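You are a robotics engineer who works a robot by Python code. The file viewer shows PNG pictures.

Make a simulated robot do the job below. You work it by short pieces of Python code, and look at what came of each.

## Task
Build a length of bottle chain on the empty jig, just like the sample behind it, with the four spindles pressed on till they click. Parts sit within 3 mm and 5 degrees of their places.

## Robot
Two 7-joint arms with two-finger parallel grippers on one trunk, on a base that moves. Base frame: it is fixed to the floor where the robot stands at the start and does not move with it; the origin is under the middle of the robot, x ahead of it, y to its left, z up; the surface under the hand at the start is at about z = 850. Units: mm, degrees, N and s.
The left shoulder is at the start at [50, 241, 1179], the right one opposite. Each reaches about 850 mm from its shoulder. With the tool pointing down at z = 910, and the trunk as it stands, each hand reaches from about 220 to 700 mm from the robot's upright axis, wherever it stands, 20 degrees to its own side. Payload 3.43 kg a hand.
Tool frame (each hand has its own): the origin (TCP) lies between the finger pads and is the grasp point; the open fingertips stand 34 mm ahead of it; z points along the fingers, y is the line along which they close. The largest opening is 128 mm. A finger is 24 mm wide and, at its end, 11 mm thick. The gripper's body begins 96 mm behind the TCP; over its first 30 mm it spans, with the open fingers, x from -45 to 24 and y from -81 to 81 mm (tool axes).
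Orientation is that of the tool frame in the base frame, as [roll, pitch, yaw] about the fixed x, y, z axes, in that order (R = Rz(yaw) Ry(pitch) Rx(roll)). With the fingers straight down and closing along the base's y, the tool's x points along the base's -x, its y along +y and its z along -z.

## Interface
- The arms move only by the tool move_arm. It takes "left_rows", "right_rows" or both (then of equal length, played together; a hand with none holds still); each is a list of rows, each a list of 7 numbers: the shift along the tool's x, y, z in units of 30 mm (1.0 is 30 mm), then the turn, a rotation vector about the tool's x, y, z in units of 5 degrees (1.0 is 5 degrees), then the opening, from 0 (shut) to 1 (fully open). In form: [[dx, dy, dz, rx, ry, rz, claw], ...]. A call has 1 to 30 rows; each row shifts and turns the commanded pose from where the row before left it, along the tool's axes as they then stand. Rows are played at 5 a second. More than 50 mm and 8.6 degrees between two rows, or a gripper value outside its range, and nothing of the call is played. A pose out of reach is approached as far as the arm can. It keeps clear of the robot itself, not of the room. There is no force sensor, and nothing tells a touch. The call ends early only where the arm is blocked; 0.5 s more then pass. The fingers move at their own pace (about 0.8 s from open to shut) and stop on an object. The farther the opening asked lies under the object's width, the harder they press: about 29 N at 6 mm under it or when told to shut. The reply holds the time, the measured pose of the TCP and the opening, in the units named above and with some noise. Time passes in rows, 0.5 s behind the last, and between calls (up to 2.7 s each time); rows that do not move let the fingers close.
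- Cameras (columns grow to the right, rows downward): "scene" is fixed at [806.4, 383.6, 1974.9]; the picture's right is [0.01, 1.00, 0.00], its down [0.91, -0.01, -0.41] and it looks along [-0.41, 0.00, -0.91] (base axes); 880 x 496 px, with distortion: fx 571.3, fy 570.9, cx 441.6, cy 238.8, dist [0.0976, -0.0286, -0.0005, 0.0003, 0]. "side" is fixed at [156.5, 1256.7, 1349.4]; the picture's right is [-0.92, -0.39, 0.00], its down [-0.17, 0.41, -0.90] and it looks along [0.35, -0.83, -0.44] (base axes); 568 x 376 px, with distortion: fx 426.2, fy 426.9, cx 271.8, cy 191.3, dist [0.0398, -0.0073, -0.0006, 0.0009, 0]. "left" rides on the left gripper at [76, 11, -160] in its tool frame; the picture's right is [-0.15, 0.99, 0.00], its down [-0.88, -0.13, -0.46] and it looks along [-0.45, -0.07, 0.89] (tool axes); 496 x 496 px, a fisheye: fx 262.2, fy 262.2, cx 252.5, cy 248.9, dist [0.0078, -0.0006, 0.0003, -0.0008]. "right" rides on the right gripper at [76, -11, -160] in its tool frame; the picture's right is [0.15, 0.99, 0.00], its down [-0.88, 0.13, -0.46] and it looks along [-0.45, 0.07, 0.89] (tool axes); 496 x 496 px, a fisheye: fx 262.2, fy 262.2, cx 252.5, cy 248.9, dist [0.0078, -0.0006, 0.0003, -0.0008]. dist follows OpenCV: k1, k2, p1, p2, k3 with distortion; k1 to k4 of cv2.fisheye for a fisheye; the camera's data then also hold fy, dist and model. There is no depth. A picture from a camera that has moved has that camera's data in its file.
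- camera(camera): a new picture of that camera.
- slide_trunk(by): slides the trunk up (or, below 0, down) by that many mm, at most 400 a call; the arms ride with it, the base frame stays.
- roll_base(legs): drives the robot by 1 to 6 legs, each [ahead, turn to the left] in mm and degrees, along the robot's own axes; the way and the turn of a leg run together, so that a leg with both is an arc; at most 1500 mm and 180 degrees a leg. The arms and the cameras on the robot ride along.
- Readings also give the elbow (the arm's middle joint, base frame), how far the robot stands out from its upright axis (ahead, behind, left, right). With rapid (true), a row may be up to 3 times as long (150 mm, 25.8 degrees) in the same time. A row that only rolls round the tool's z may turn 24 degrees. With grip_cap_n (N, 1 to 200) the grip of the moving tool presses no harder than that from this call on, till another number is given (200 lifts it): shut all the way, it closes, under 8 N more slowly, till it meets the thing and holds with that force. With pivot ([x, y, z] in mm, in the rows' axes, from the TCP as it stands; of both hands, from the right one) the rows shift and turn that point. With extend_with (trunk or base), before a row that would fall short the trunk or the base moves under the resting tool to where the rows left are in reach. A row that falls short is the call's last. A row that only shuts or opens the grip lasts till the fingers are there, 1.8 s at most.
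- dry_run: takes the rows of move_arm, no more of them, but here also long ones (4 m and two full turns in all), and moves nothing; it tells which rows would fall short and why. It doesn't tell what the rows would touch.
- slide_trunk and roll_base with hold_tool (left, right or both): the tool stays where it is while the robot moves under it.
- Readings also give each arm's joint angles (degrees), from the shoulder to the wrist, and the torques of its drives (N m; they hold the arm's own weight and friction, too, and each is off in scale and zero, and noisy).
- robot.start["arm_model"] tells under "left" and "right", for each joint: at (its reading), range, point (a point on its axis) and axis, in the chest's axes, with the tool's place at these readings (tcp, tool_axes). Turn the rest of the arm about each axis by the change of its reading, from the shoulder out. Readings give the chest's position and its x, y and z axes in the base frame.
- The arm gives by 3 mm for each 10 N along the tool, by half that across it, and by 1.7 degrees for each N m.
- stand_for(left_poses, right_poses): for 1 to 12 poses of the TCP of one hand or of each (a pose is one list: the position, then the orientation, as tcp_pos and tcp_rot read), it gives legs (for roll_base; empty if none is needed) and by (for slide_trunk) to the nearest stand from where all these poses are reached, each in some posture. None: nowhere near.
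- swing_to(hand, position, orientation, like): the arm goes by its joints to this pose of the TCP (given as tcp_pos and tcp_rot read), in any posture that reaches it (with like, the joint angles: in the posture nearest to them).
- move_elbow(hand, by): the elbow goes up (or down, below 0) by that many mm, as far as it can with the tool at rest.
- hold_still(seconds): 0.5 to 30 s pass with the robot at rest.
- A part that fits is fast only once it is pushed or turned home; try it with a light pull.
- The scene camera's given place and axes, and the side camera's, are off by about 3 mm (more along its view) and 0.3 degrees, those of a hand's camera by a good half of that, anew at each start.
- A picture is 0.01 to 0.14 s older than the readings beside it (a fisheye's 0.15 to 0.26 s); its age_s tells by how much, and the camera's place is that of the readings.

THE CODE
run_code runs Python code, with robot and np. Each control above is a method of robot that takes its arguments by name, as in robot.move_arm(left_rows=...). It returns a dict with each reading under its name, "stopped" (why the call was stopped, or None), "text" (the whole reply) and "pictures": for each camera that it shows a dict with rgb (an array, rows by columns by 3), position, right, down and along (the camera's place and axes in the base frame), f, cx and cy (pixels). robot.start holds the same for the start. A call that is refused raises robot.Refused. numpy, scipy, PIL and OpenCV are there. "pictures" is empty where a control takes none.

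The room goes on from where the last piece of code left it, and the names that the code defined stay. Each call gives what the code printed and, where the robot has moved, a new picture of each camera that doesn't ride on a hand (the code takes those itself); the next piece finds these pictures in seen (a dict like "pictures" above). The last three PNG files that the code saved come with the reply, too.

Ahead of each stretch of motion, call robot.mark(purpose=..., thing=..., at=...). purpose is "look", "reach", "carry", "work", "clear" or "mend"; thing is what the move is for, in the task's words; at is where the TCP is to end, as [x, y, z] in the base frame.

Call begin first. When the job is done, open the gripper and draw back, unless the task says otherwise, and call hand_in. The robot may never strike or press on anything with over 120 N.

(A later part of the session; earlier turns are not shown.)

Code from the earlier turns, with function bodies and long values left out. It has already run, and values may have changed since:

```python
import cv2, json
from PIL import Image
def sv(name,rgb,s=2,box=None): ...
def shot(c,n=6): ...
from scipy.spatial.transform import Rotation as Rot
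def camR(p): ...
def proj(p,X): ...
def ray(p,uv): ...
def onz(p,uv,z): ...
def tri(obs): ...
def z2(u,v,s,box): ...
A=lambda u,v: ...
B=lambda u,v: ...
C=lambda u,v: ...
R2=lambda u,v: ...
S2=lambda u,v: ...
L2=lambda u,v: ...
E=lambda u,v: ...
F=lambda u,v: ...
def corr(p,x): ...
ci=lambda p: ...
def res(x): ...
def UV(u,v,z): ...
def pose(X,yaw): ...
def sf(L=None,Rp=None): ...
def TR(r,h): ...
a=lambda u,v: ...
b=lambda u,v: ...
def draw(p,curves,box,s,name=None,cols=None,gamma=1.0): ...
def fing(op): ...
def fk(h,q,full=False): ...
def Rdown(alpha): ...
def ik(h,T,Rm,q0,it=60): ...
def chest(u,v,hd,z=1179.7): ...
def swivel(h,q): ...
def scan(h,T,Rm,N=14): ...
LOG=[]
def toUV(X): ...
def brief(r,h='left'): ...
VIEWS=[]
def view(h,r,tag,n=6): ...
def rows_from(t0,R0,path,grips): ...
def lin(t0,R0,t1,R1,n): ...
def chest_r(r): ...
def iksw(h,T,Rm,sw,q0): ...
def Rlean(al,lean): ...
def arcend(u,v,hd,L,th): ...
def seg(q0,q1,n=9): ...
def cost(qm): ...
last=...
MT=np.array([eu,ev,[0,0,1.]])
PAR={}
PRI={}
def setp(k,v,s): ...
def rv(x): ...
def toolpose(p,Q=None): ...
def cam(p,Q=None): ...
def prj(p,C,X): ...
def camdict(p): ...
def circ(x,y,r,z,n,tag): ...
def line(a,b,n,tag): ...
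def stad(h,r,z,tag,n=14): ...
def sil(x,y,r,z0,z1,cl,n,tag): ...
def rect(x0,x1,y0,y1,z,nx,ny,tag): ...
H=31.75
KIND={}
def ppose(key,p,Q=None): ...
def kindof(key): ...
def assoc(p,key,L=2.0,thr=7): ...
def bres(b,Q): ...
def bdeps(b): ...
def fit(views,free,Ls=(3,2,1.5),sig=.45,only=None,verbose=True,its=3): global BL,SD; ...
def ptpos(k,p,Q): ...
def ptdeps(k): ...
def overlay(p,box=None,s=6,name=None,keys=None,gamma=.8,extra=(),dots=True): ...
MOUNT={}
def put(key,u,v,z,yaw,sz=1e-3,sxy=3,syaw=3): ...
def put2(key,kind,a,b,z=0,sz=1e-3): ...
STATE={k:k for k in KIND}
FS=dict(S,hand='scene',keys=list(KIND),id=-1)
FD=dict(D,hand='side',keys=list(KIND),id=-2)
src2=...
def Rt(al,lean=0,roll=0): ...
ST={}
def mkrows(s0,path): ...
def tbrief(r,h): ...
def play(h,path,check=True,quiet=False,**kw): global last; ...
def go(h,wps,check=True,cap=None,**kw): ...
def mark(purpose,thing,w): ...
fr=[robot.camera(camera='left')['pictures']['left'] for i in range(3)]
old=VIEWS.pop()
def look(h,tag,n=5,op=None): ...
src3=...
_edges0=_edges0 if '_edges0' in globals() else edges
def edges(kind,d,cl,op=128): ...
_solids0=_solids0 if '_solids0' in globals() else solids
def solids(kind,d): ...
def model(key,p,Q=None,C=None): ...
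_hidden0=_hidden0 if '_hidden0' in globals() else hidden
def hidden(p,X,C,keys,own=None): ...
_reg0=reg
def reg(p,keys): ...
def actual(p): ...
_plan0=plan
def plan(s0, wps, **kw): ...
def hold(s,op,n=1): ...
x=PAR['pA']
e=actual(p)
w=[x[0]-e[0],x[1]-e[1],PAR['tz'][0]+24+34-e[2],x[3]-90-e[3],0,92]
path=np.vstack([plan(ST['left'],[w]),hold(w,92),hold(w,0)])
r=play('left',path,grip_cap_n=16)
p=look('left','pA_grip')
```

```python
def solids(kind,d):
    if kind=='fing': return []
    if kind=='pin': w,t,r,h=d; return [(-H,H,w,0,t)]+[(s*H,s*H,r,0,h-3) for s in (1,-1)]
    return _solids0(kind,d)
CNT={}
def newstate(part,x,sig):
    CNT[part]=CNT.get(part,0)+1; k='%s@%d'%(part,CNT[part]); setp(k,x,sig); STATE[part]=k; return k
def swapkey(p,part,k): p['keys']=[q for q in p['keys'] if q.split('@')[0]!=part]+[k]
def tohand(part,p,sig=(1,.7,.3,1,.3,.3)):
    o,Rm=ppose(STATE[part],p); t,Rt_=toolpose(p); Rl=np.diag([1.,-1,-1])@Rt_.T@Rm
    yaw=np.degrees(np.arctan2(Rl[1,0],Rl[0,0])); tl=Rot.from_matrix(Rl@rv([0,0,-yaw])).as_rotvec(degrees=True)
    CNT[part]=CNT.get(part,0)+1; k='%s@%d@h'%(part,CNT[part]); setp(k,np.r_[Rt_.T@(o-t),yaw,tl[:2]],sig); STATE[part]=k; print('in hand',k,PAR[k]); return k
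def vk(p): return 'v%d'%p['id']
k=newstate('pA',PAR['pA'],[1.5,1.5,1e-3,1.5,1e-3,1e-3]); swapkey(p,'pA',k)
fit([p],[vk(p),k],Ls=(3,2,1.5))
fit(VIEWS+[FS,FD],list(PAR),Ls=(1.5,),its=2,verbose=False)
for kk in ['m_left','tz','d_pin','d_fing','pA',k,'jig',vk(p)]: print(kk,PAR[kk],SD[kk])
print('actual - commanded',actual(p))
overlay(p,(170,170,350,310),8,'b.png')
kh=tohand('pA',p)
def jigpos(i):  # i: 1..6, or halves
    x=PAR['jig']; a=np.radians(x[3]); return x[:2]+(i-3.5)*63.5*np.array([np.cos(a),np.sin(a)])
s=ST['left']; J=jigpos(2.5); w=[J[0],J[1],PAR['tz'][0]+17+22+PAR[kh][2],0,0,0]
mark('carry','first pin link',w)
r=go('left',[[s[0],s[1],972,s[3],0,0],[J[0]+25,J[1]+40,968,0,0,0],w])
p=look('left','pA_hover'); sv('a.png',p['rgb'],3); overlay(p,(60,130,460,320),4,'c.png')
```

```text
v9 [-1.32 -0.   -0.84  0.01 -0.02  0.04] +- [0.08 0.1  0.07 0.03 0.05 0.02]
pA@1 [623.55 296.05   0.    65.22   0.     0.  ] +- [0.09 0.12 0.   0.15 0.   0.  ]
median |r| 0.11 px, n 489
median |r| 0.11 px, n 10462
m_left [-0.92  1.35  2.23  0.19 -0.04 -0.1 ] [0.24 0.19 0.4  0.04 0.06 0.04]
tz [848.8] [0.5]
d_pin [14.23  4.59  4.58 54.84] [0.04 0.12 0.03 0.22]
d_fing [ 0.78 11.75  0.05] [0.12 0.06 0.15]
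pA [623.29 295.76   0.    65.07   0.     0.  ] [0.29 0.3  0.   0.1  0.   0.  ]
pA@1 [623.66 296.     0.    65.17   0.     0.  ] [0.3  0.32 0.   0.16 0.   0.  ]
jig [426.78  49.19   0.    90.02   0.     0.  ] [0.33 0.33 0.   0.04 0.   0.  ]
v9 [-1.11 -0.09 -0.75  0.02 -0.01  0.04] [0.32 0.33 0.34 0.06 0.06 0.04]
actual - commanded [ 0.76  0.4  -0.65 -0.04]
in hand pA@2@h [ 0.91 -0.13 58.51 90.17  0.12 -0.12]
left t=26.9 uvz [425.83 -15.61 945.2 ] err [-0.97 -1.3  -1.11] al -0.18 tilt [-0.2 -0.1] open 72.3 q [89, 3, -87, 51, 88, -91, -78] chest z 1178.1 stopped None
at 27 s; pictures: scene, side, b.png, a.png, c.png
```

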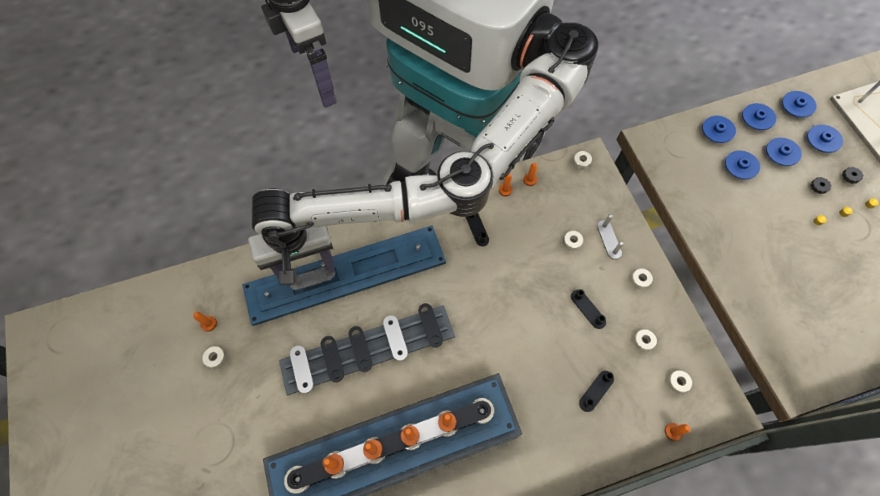

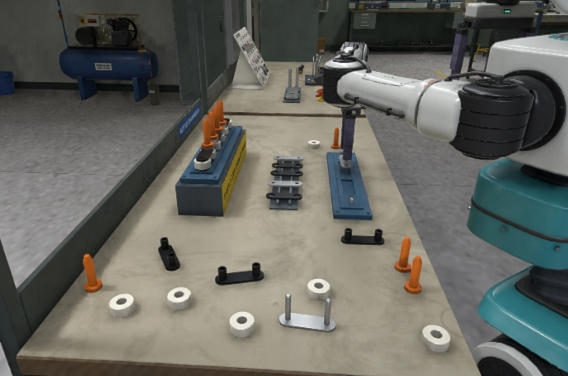

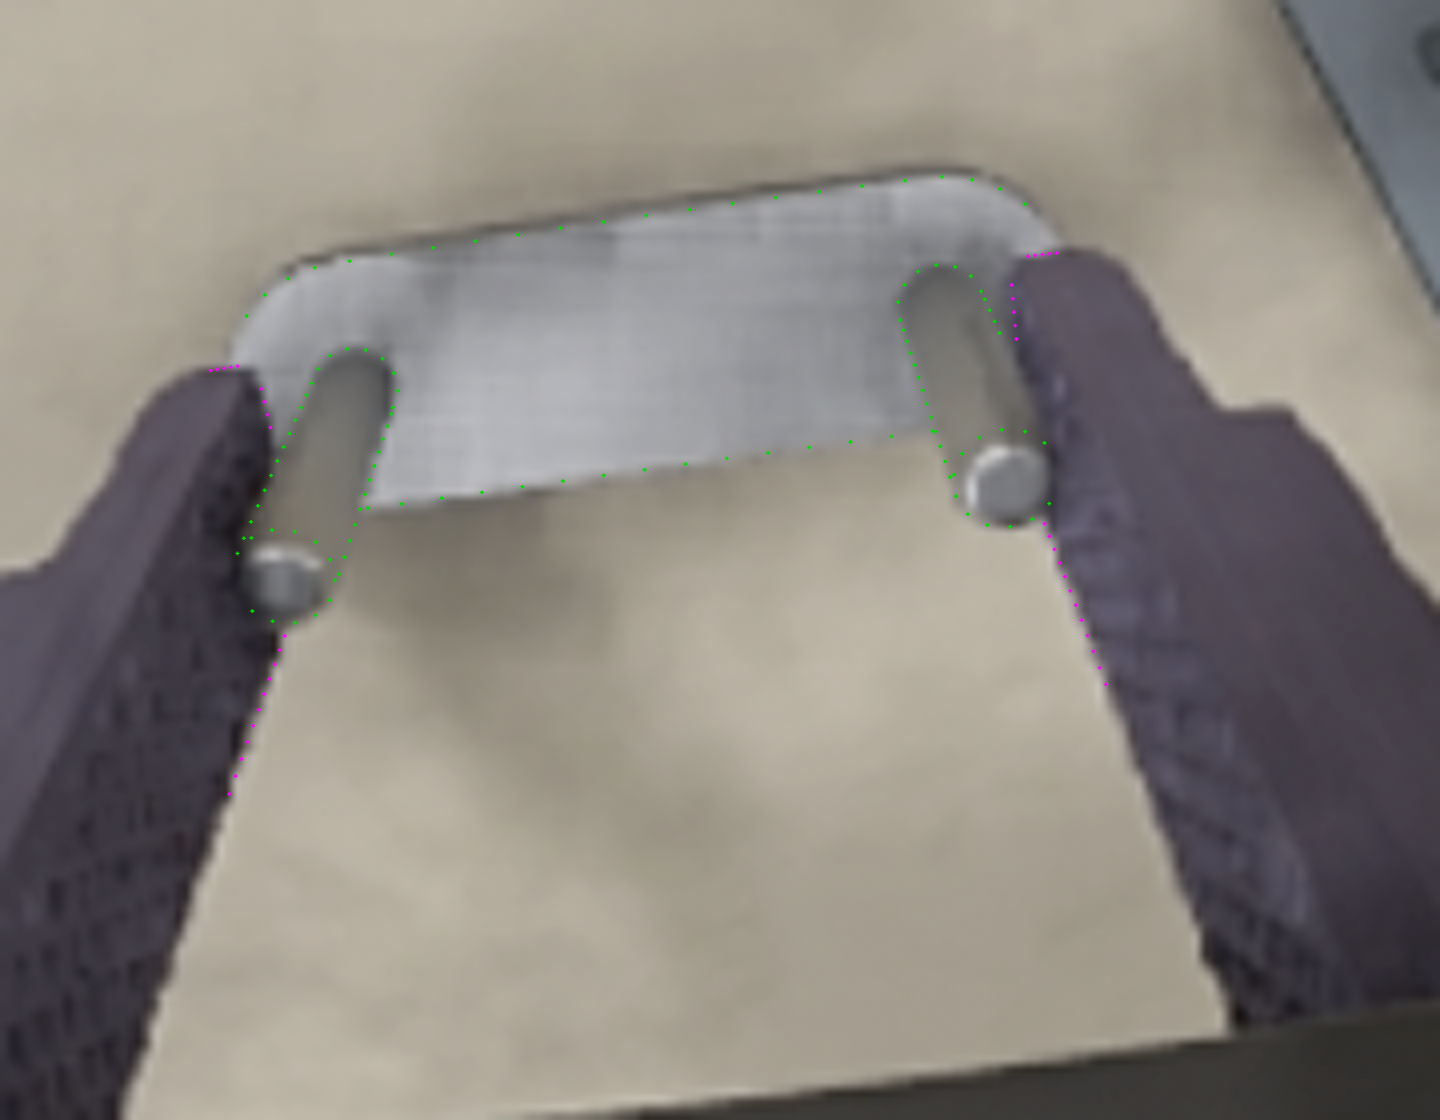

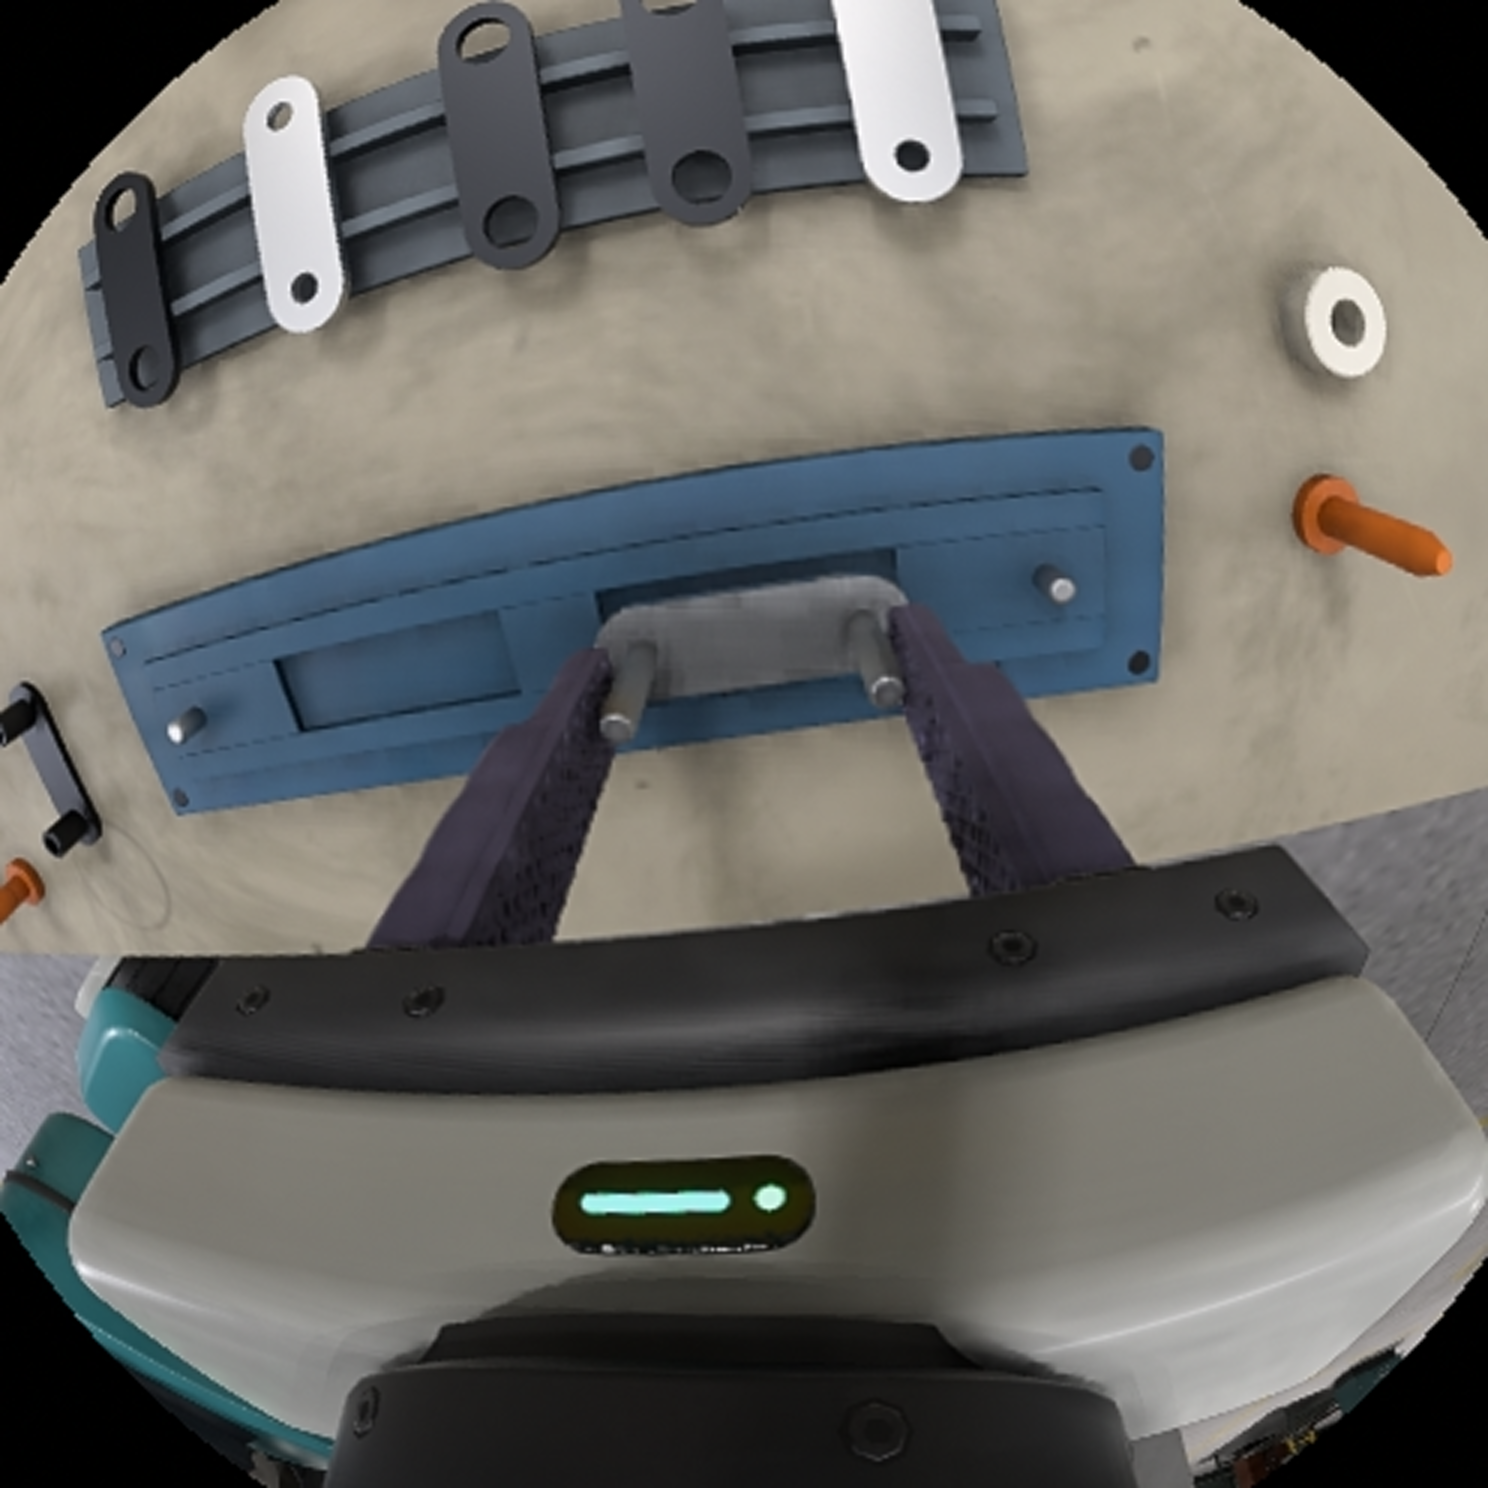

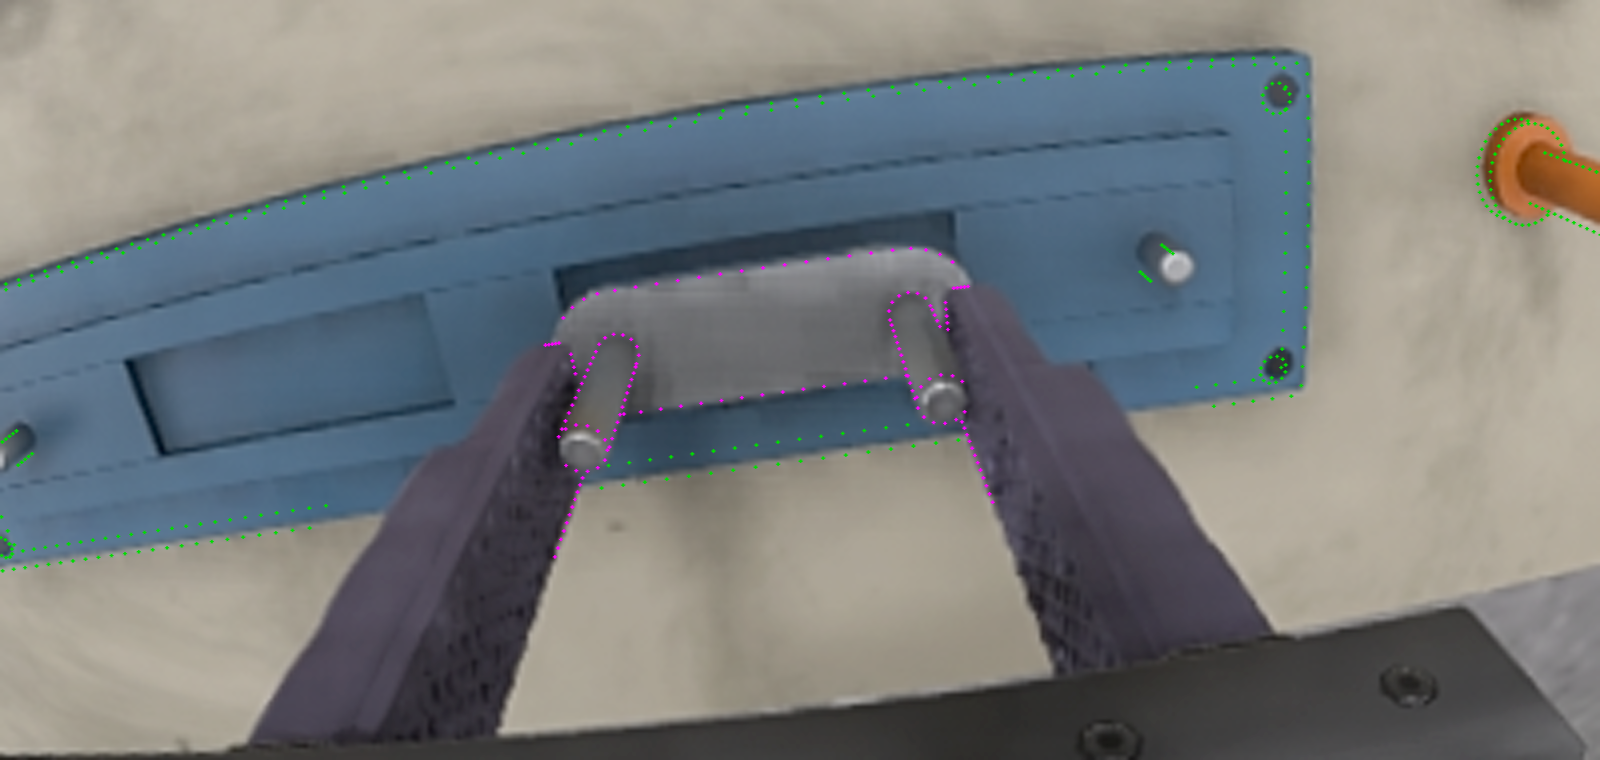

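```python
_edges1=edges
def edges(kind,d,cl,op=128):
    if kind=='jig':
        a,b,t,ha,hb,hr,ts,rp,hp=d
        return [rect(-a,a,-b,b,t,70,16,'far'),rect(-a,a,-b,b,0,70,16,'near')]+[circ(i*ha,j*hb,hr,t+.3,16,'any') for i in (1,-1) for j in (1,-1)]+[sil(s*5*H,0,rp,ts+2,hp-4,cl,5,'any') for s in (1,-1)]+[circ(s*5*H,0,rp,ts,14,'near') for s in (1,-1)]+[circ(s*5*H,0,rp,hp,14,'far') for s in (1,-1)]
    return _edges1(kind,d,cl,op)
PRI['d_jig'][0][7]=4.5; PAR['d_jig'][7]=4.5; PRI['d_jig'][0][6]=17.7; PAR['d_jig'][6]=17.7
fit([p],[vk(p),kh],Ls=(3,2,1.5))
fit(VIEWS+[FS,FD],list(PAR),Ls=(2,1.5),its=2,verbose=False)
for kk in ['m_left','tz','d_pin','d_jig','d_roller','d_spindle','d_inner','d_outer',kh,'jig',vk(p)]: print(kk,PAR[kk],SD[kk])
print('actual - commanded',actual(p))
def ortho(p,u0,u1,v0,v1,z,s=6,grid=10,gamma=.8):
    vv,uu=np.meshgrid(np.arange(v1,v0,-1/s),np.arange(u1,u0,-1/s)); X=np.c_[uu.ravel(),vv.ravel(),np.full(uu.size,z)]
    q=prj(p,cam(p),X).astype(np.float32); im=cv2.remap(p['rgb'],q[:,0].reshape(uu.shape),q[:,1].reshape(uu.shape),cv2.INTER_CUBIC)
    return np.ascontiguousarray((255*(im/255.)**gamma).astype(np.uint8))
zs=PAR['tz'][0]+PAR['d_jig'][6]; jc=PAR['jig']
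im=ortho(p,jc[0]-35,jc[0]+35,jc[1]-130,jc[1]+130,zs,s=7)
g=im.astype(float).mean(2); U=35-np.arange(g.shape[0])/7; V=130-np.arange(g.shape[1])/7
def prof(x,y,lab):
    d=np.gradient(y); i=[j for j in range(1,len(d)-1) if abs(d[j])>abs(d[j-1]) and abs(d[j])>=abs(d[j+1]) and abs(d[j])>.25]; print(lab,[(round(x[j],2),round(d[j],1)) for j in i])
prof(U,g[:,(V>35)&(V<95)].mean(1),'across pocket 45'); prof(V[V>0],g[(abs(U)<10)][:,V>0].mean(0),'along 45')
prof(U,g[:,(V<-40)&(V>-85)].mean(1),'across 23'); prof(V[V<0],g[(U>10)&(U<14)][:,V<0].mean(0),'along 23')
Image.fromarray(im).save('a.png'); overlay(p,(190,135,400,260),8,'c.png')
```

```text
v10 [-2.05  0.63 -1.12  0.08  0.   -0.05] +- [0.08 0.07 0.08 0.02 0.05 0.01]
pA@2@h [ 1.12  0.01 58.56 90.02  0.19 -0.03] +- [0.12 0.14 0.27 0.21 0.22 0.24]
median |r| 0.19 px, n 843
median |r| 0.11 px, n 11512
m_left [-1.09  1.36  2.47  0.2  -0.02 -0.1 ] [0.21 0.17 0.31 0.04 0.05 0.04]
tz [848.74] [0.43]
d_pin [14.27  4.59  4.59 54.21] [0.04 0.12 0.03 0.22]
d_jig [204.97  44.74  13.09 196.04  36.08   4.11  17.93   4.18  32.71] [0.13 0.05 0.14 0.13 0.09 0.06 0.32 0.11 0.32]
d_roller [19.56 17.07  8.17] [0.03 0.1  0.04]
d_spindle [14.93  6.72  7.67 67.6 ] [0.06 0.25 0.04 2.  ]
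d_inner [14.43  4.79  8.2 ] [0.05 0.2  0.07]
d_outer [14.63  4.49  4.85] [0.03 0.29 0.04]
pA@2@h [ 1.04 -0.03 58.55 90.07  0.18 -0.07] [0.14 0.14 0.27 0.21 0.22 0.23]
jig [427.04  49.17   0.    90.04   0.     0.  ] [0.31 0.3  0.   0.04 0.   0.  ]
v10 [-1.7   0.49 -1.06  0.09  0.   -0.04] [0.35 0.32 0.33 0.05 0.07 0.04]
actual - commanded [-0.74 -0.9  -1.56 -0.26]
across pocket 45 [(np.float64(32.0), np.float64(-0.4)), (np.float64(31.57), np.float64(-0.4)), (np.float64(28.0), np.float64(-2.7)), (np.float64(26.43), np.float64(3.6)), (np.float64(24.71), np.float64(-0.3)), (np.float64(15.29), np.float64(-2.1)), (np.float64(13.43), np.float64(0.4)), (np.float64(-8.86), np.float64(-0.3)), (np.float64(-9.14), np.float64(-0.3)), (np.float64(-9.43), np.float64(-0.3)), (np.float64(-13.57), np.float64(-3.5)), (np.float64(-15.57), np.float64(4.4)), (np.float64(-17.86), np.float64(-0.3)), (np.float64(-26.86), np.float64(-1.2)), (np.float64(-29.14), np.float64(0.3))]
along 45 [(np.float64(113.43), np.float64(0.4)), (np.float64(110.57), np.float64(-5.9)), (np.float64(107.57), np.float64(3.7)), (np.float64(103.57), np.float64(0.5)), (np.float64(103.14), np.float64(0.6)), (np.float64(102.86), np.float64(0.6)), (np.float64(102.43), np.float64(0.6)), (np.float64(101.14), np.float64(0.5)), (np.float64(100.86), np.float64(0.4)), (np.float64(100.43), np.float64(0.5)), (np.float64(100.0), np.float64(0.4)), (np.float64(99.57), np.float64(0.5)), (np.float64(99.14), np.float64(0.4)), (np.float64(98.57), np.float64(0.4)), (np.float64(98.14), np.float64(0.4)), (np.float64(19.29), np.float64(-0.3)), (np.float64(18.86), np.float64(-0.3)), (np.float64(18.57), np.float64(-0.3)), (np.float64(16.57), np.float64(0.8))]
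across 23 [(np.float64(32.71), np.float64(-0.4)), (np.float64(32.29), np.float64(-0.4)), (np.float64(28.0), np.float64(-2.7)), (np.float64(26.57), np.float64(3.1)), (np.float64(25.0), np.float64(-0.4)), (np.float64(24.57), np.float64(-0.3)), (np.float64(20.71), np.float64(-0.3)), (np.float64(15.29), np.float64(-3.7)), (np.float64(13.29), np.float64(0.4)), (np.float64(11.0), np.float64(-0.3)), (np.float64(7.71), np.float64(4.6)), (np.float64(5.43), np.float64(-0.7)), (np.float64(3.0), np.float64(-0.3)), (np.float64(1.43), np.float64(-0.5)), (np.float64(1.14), np.float64(-0.5)), (np.float64(0.29), np.float64(-0.4)), (np.float64(-0.57), np.float64(-0.4)), (np.float64(-1.0), np.float64(-0.4)), (np.float64(-1.29), np.float64(-0.4)), (np.float64(-2.86), np.float64(-0.3)), (np.float64(-3.14), np.float64(-0.3)), (np.float64(-3.57), np.float64(-0.3)), (np.float64(-22.57), np.float64(0.3)), (np.float64(-24.86), np.float64(-3.8)), (np.float64(-27.14), np.float64(1.2)), (np.float64(-34.0), np.float64(0.3))]
along 23 [(np.float64(-14.43), np.float64(0.8)), (np.float64(-16.0), np.float64(-4.9)), (np.float64(-16.29), np.float64(-4.9)), (np.float64(-18.29), np.float64(1.5)), (np.float64(-20.86), np.float64(0.4)), (np.float64(-21.29), np.float64(0.5)), (np.float64(-21.71), np.float64(0.3)), (np.float64(-22.14), np.float64(0.3)), (np.float64(-24.29), np.float64(-0.3)), (np.float64(-25.57), np.float64(0.3)), (np.float64(-26.0), np.float64(0.3)), (np.float64(-26.43), np.float64(0.3)), (np.float64(-27.14), np.float64(0.3)), (np.float64(-36.43), np.float64(-0.4)), (np.float64(-36.86), np.float64(-0.4)), (np.float64(-43.43), np.float64(0.3)), (np.float64(-43.86), np.float64(0.3)), (np.float64(-44.86), np.float64(0.3)), (np.float64(-47.14), np.float64(0.3)), (np.float64(-47.43), np.float64(0.3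)), (np.float64(-48.29), np.float64(0.3)), (np.float64(-53.0), np.float64(-0.5)), (np.float64(-53.29), np.float64(-0.4)), (np.float64(-55.14), np.float64(0.3)), (np.float64(-76.71), np.float64(0.3)), (np.float64(-77.14), np.float64(0.4)), (np.float64(-88.0), np.float64(0.3)), (np.float64(-88.43), np.float64(0.5)), (np.float64(-88.71), np.float64(0.5)), (np.float64(-89.14), np.float64(0.5)), (np.float64(-95.29), np.float64(0.3)), (np.float64(-96.86), np.float64(-0.3)), (np.float64(-98.0), np.float64(0.3)), (np.float64(-104.29), np.float64(-0.5)), (np.float64(-105.0), np.float64(-0.6)), (np.float64(-109.0), np.float64(-2.3)), (np.float64(-110.86), np.float64(6.4)), (np.float64(-112.14), np.float64(-1.5)), (np.float64(-116.43), np.float64(0.3)), (np.float64(-116.86), np.float64(0.3)), (np.float64(-127.14), np.float64(0.3)), (np.float64(-128.86), np.float64(-0.3)), (np.float64(-129.14), np.float64(-0.4))]
at 27 s; pictures: a.png, c.png
```

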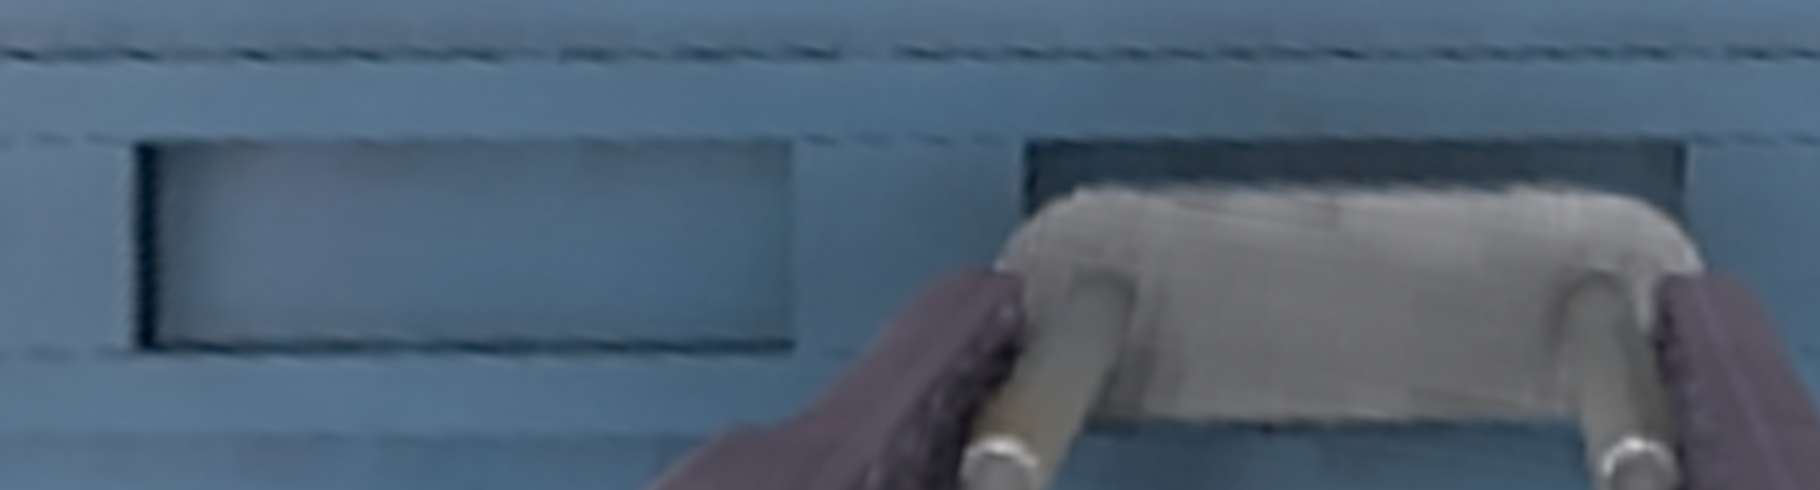

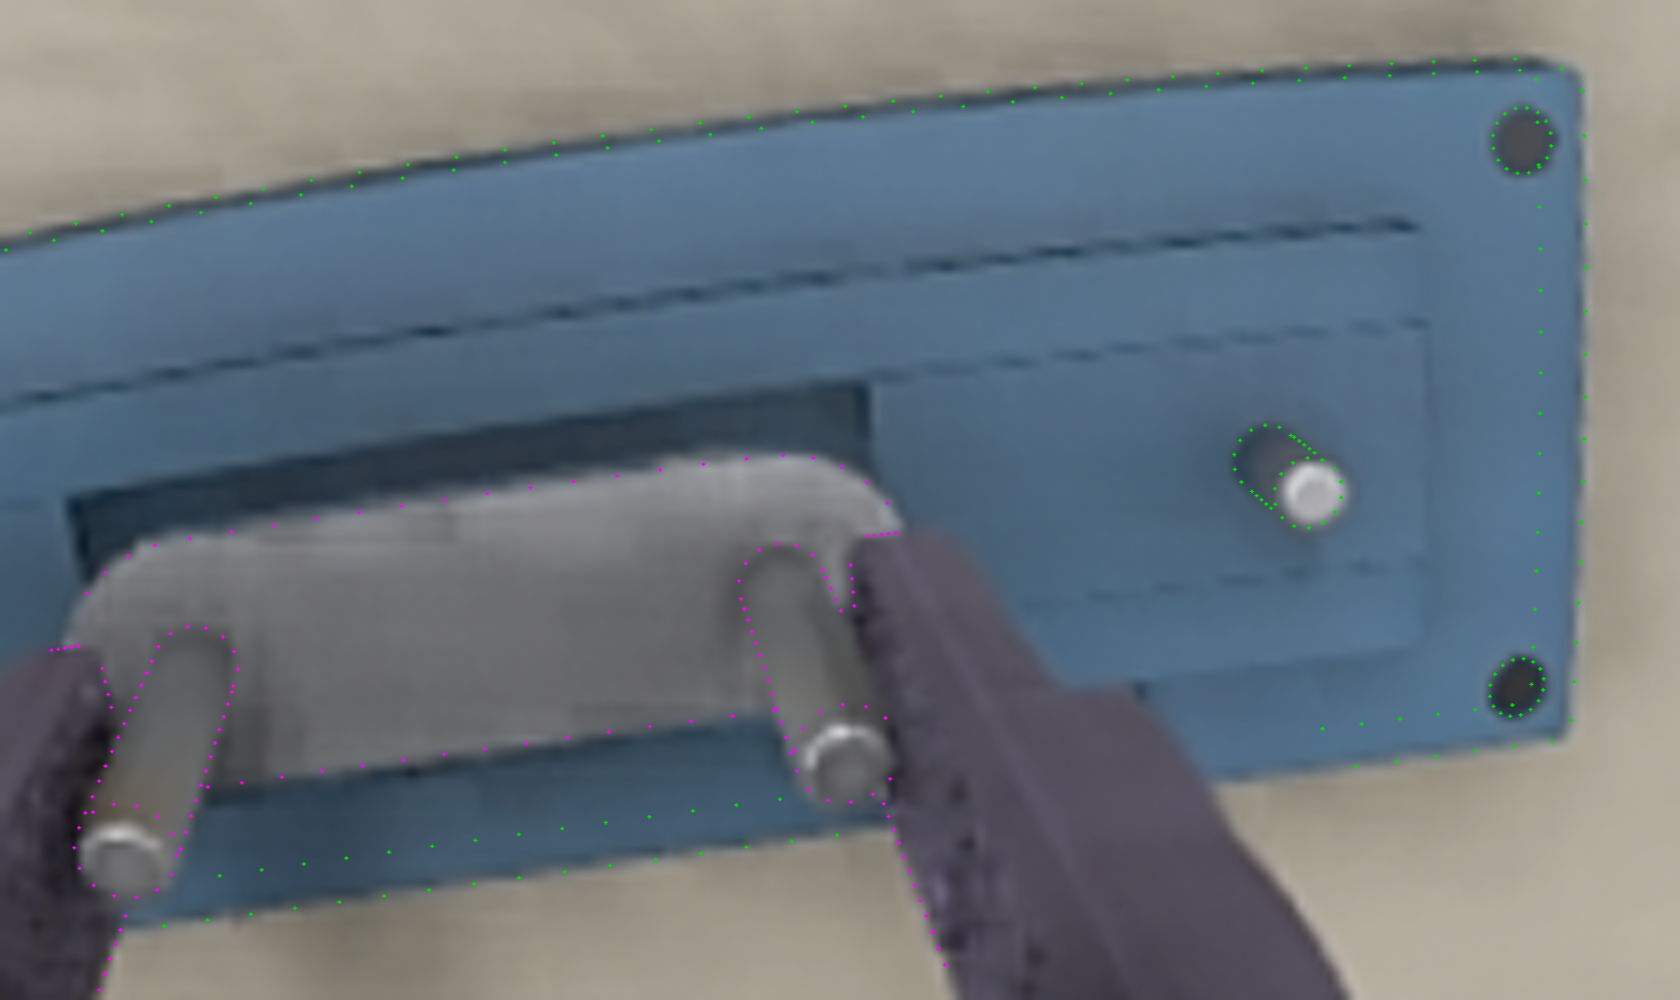

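```python
def partworld(p,key):
    o,Rm=ppose(key,p); return np.r_[o[:2],o[2]-PAR['tz'][0],np.degrees(np.arctan2(Rm[1,0],Rm[0,0]))],np.degrees(Rm[:2,2])
def aim(p,key,uv,z,yaw=None):
    w,tl=partworld(p,key); c=p['cmd'].copy(); t,_=toolpose(p)
    da=0 if yaw is None else (yaw-w[3]+90)%180-90
    rel=rv([0,0,da])[:2,:2]@(w[:2]-t[:2]); c[:2]+=np.array(uv)-(t[:2]+rel); c[2]+=z-w[2]; c[3]+=da
    print('part',w,'tilt',tl,'target',np.array(uv),yaw,'shift',c[:4]-p['cmd'][:4]); return c
c=aim(p,kh,jigpos(2.5),13.1-.3,PAR['jig'][3])
c1=c.copy(); c1[2]+=14
mark('carry','first pin link',c)
r=go('left',[c1,c],vmax=8,acc=4,rad=5)
p=look('left','pA_down'); fit([p],[vk(p),kh],Ls=(3,2,1.5)); print(partworld(p,kh),jigpos(2.5),actual(p)); print(r['left_joint torques'],LOG[-2][2]['left_joint torques'])
overlay(p,(190,135,400,280),8,'c.png',dots=False)
```

```text
part [426.9  -15.25  37.46  89.81] tilt [ 0.14 -0.1 ] target [427.09 -14.33] 90.038351631342 shift [  0.19   0.92 -24.66   0.23]
left t=28.3 uvz [426.53 -14.16 922.2 ] err [-0.46 -0.77  0.55] al 0.22 tilt [-0.2 -0.2] open 72.3 q [88, 3, -90, 52, 88, -89, -77] chest z 1177.9 stopped None
v11 [ 0.07 -0.37 -0.54  0.01  0.02 -0.01] +- [0.07 0.06 0.07 0.02 0.05 0.01]
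pA@2@h [ 1.01 -0.07 58.54 90.07  0.27 -0.22] +- [0.11 0.13 0.26 0.18 0.22 0.22]
median |r| 0.18 px, n 721
(array([427.48, -13.77,  15.14,  90.31]), array([ 0.01, -0.09])) [427.09 -14.33] [-0.29 -0.27  0.76  0.02]
[16.93, -0.45, 4.13, 0.2, -0.04, 0.14, 0.15] [17.51, 0.64, 4.67, 0.18, -0.13, 0.16, 0.13]
at 28 s; pictures: scene, side, c.png
```

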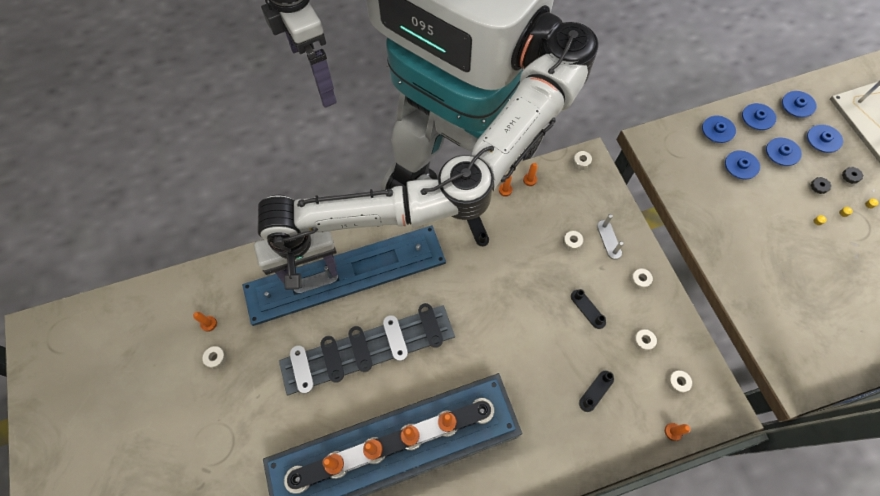

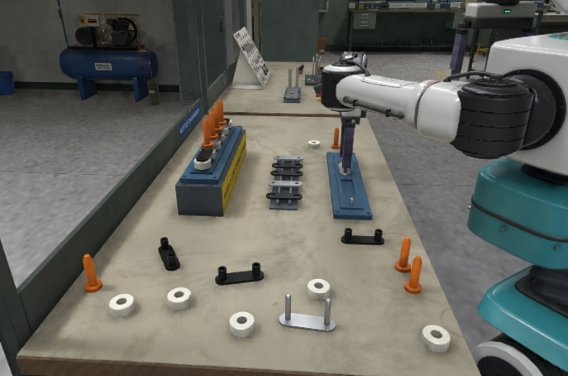

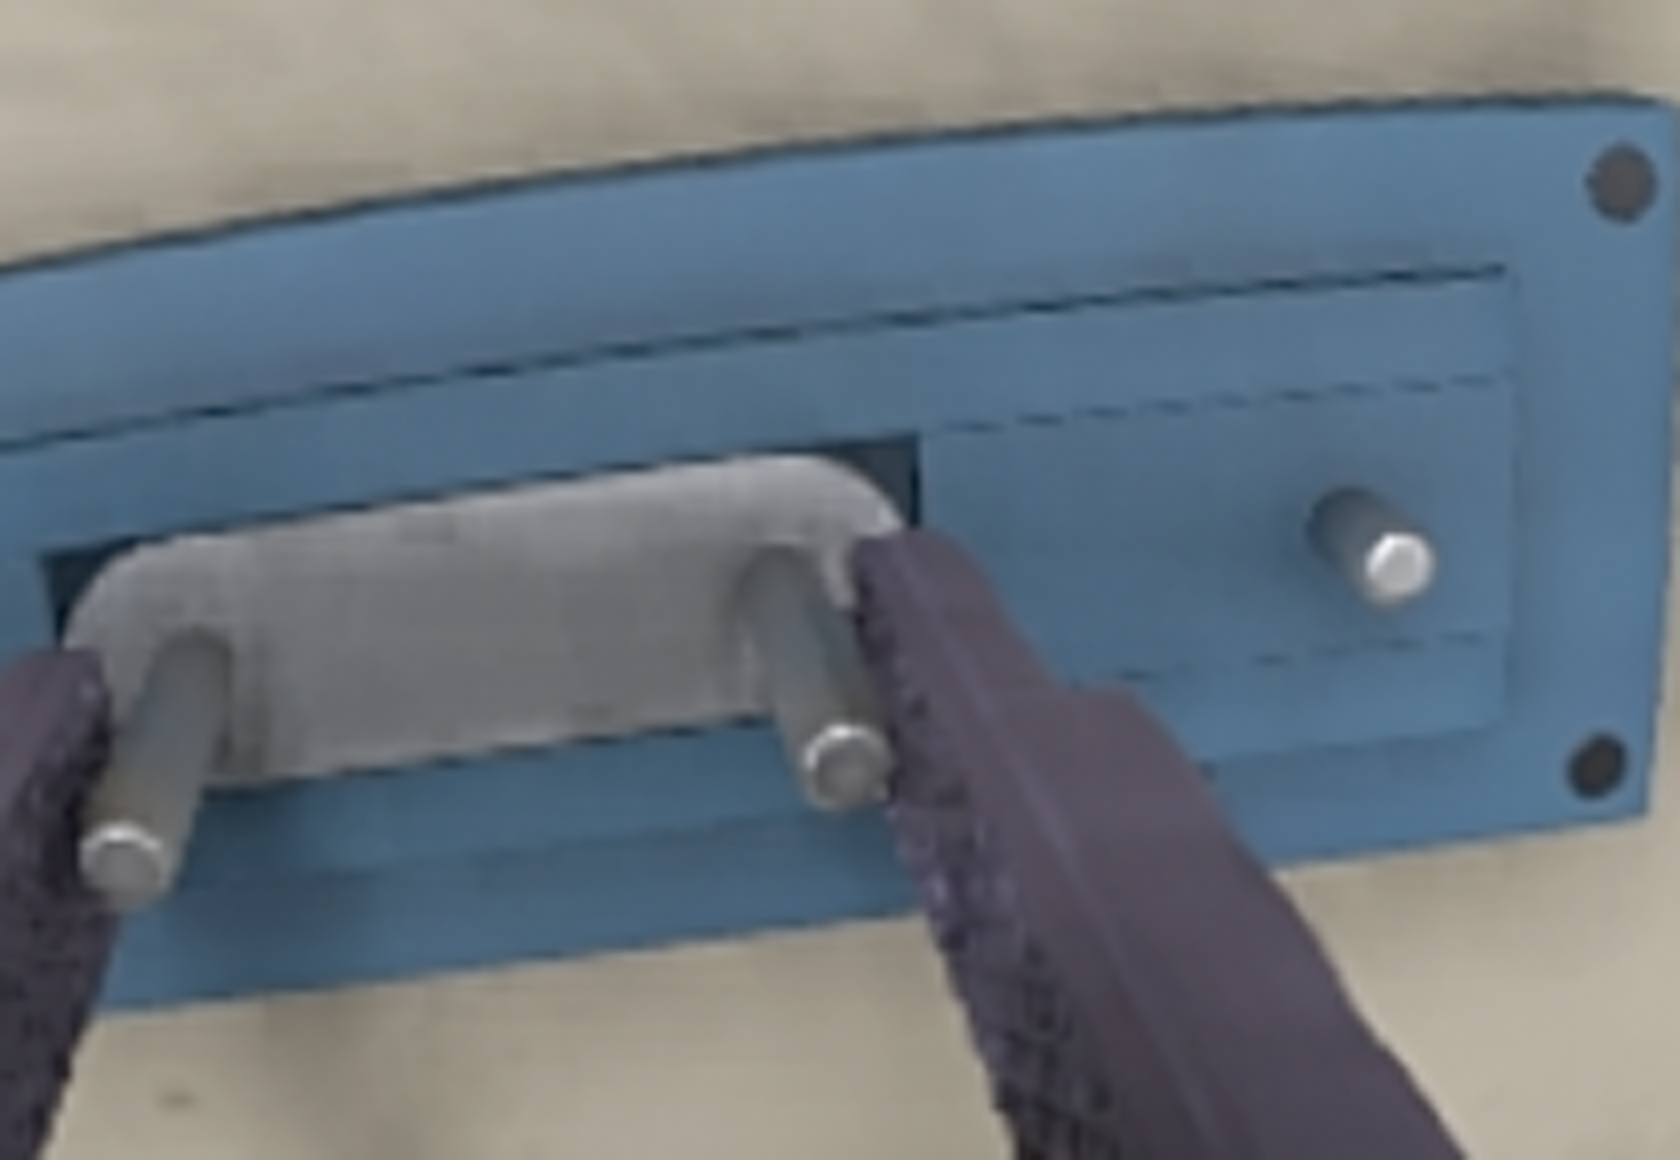

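```python
p2=look('left','pA_down2'); print(p2['raw_pos'],p['raw_pos'],p2['age_s'],np.abs(p2['rgb'].astype(float)-p['rgb']).mean())
fit([p2],[vk(p2)],Ls=(3,2,1.5)); print(partworld(p2,kh),actual(p2))
for q in VIEWS[-5:]: print(q['tag'],actual(q), MT@q['t']-q['cmd'][:3], MT@(q['raw_pos']-q['R']@MOUNT['left'][0])-q['cmd'][:3])
sv('a.png',shot('side')['rgb'],10,(310,130,390,225))
```

```text
[ 483.   138.4 1083.7] [ 483.   138.4 1083.7] 0.195 0.4393494732049948
v12 [ 0.06 -0.37 -0.55  0.01  0.02 -0.01] +- [0.07 0.06 0.08 0.02 0.05 0.01]
median |r| 0.19 px, n 721
(array([427.47, -13.77,  15.13,  90.31]), array([ 0.  , -0.09])) [-0.3  -0.27  0.76  0.02]
pA_pre [ 1.44 -0.27 -0.76  0.05] [ 0.38  0.22 -0.4 ] [ 3.1  -0.01  0.3 ]
pA_grip [ 0.98  0.36 -0.49 -0.03] [0.29 0.31 0.24] [ 3.58  0.79 -0.06]
pA_hover [-0.74 -0.9  -1.56 -0.26] [-0.97 -1.3  -1.11] [ 2.89 -1.34  0.12]
pA_down [-0.29 -0.27  0.76  0.02] [-0.46 -0.77  0.55] [-0.24  0.96  2.05]
pA_down2 [-0.3  -0.27  0.76  0.02] [-0.46 -0.77  0.55] [-0.24  0.96  2.05]
at 28 s; pictures: a.png
```

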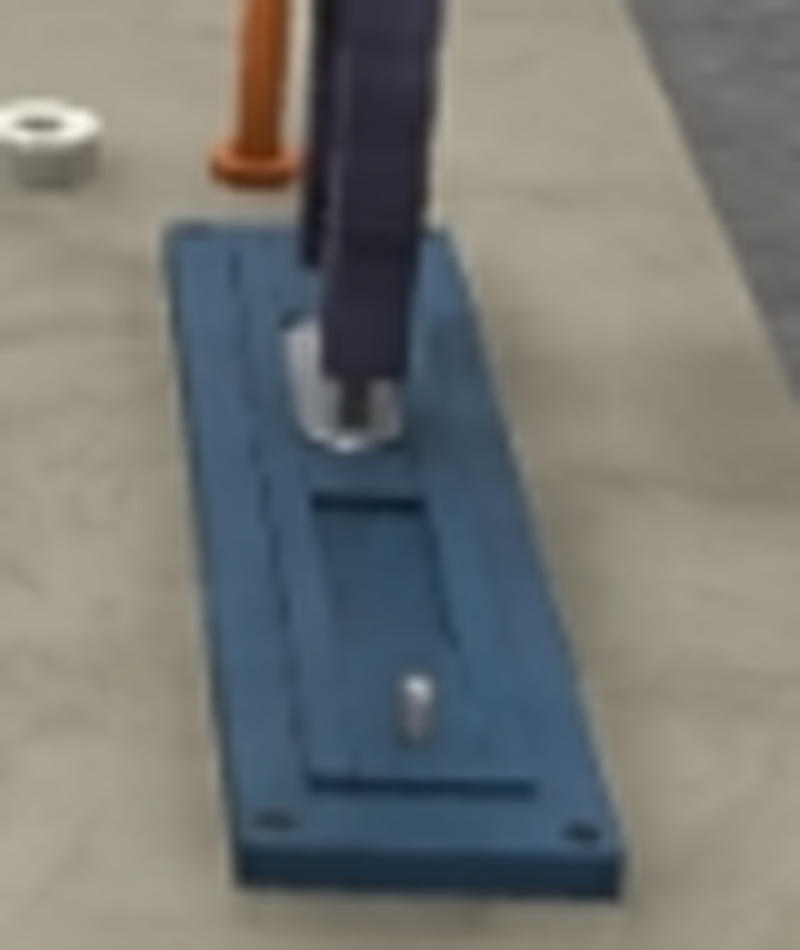

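```python
VIEWS.pop()
def reg(p,keys):
    p['id']=len([k for k in PAR if k[0]=='v' and k[1:].isdigit()]); p['keys']=list(keys)
    m0,M0=MOUNT[p['hand']]; Rm=Rot.from_matrix([p['R'],p['raw_R'].T@M0]).mean().as_matrix()
    p['t0']=MT@p['t']; p['R0']=MT@Rm; setp('v%d'%p['id'],np.zeros(6),[.6,.6,.6,.1,.1,.1]); return p
for q in VIEWS:
    tn=MT@q['t']; PAR[vk(q)][:3]+=q['t0']-tn; q['t0']=tn; PRI[vk(q)]=(np.zeros(6),np.array([.6,.6,.6,.1,.1,.1]))
c=ST['left'].copy(); c[2]-=1.5; c[0]-=.2; c[1]-=.3; c[3]-=.15
r=play('left',hold(c,0,2))
p=look('left','pA_down3'); fit([p],[vk(p),kh],Ls=(3,2,1.5)); print(partworld(p,kh),jigpos(2.5),actual(p)); print(r['left_joint torques'])
overlay(p,(190,135,400,280),8,'c.png',dots=False)
```

```text
left t=28.8 uvz [426.22 -14.16 922.2 ] err [-0.57 -0.47  2.05] al 0.22 tilt [-0.1 -0.2] open 72.3 q [88, 3, -90, 51, 88, -88, -77] chest z 1178.0 stopped None
v13 [ 0.42  0.48 -0.61  0.06  0.03 -0.01] +- [0.06 0.06 0.07 0.02 0.04 0.01]
pA@2@h [ 0.99 -0.05 58.56 90.02  0.26 -0.23] +- [0.11 0.13 0.26 0.18 0.22 0.21]
median |r| 0.12 px, n 722
(array([427.46, -13.75,  14.29,  90.24]), array([-0.07, -0.14])) [427.09 -14.33] [-0.15  0.    1.44  0.15]
[16.1, -0.22, 4.15, -0.08, 0.02, 0.05, 0.05]
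at 29 s; pictures: scene, side, c.png
```

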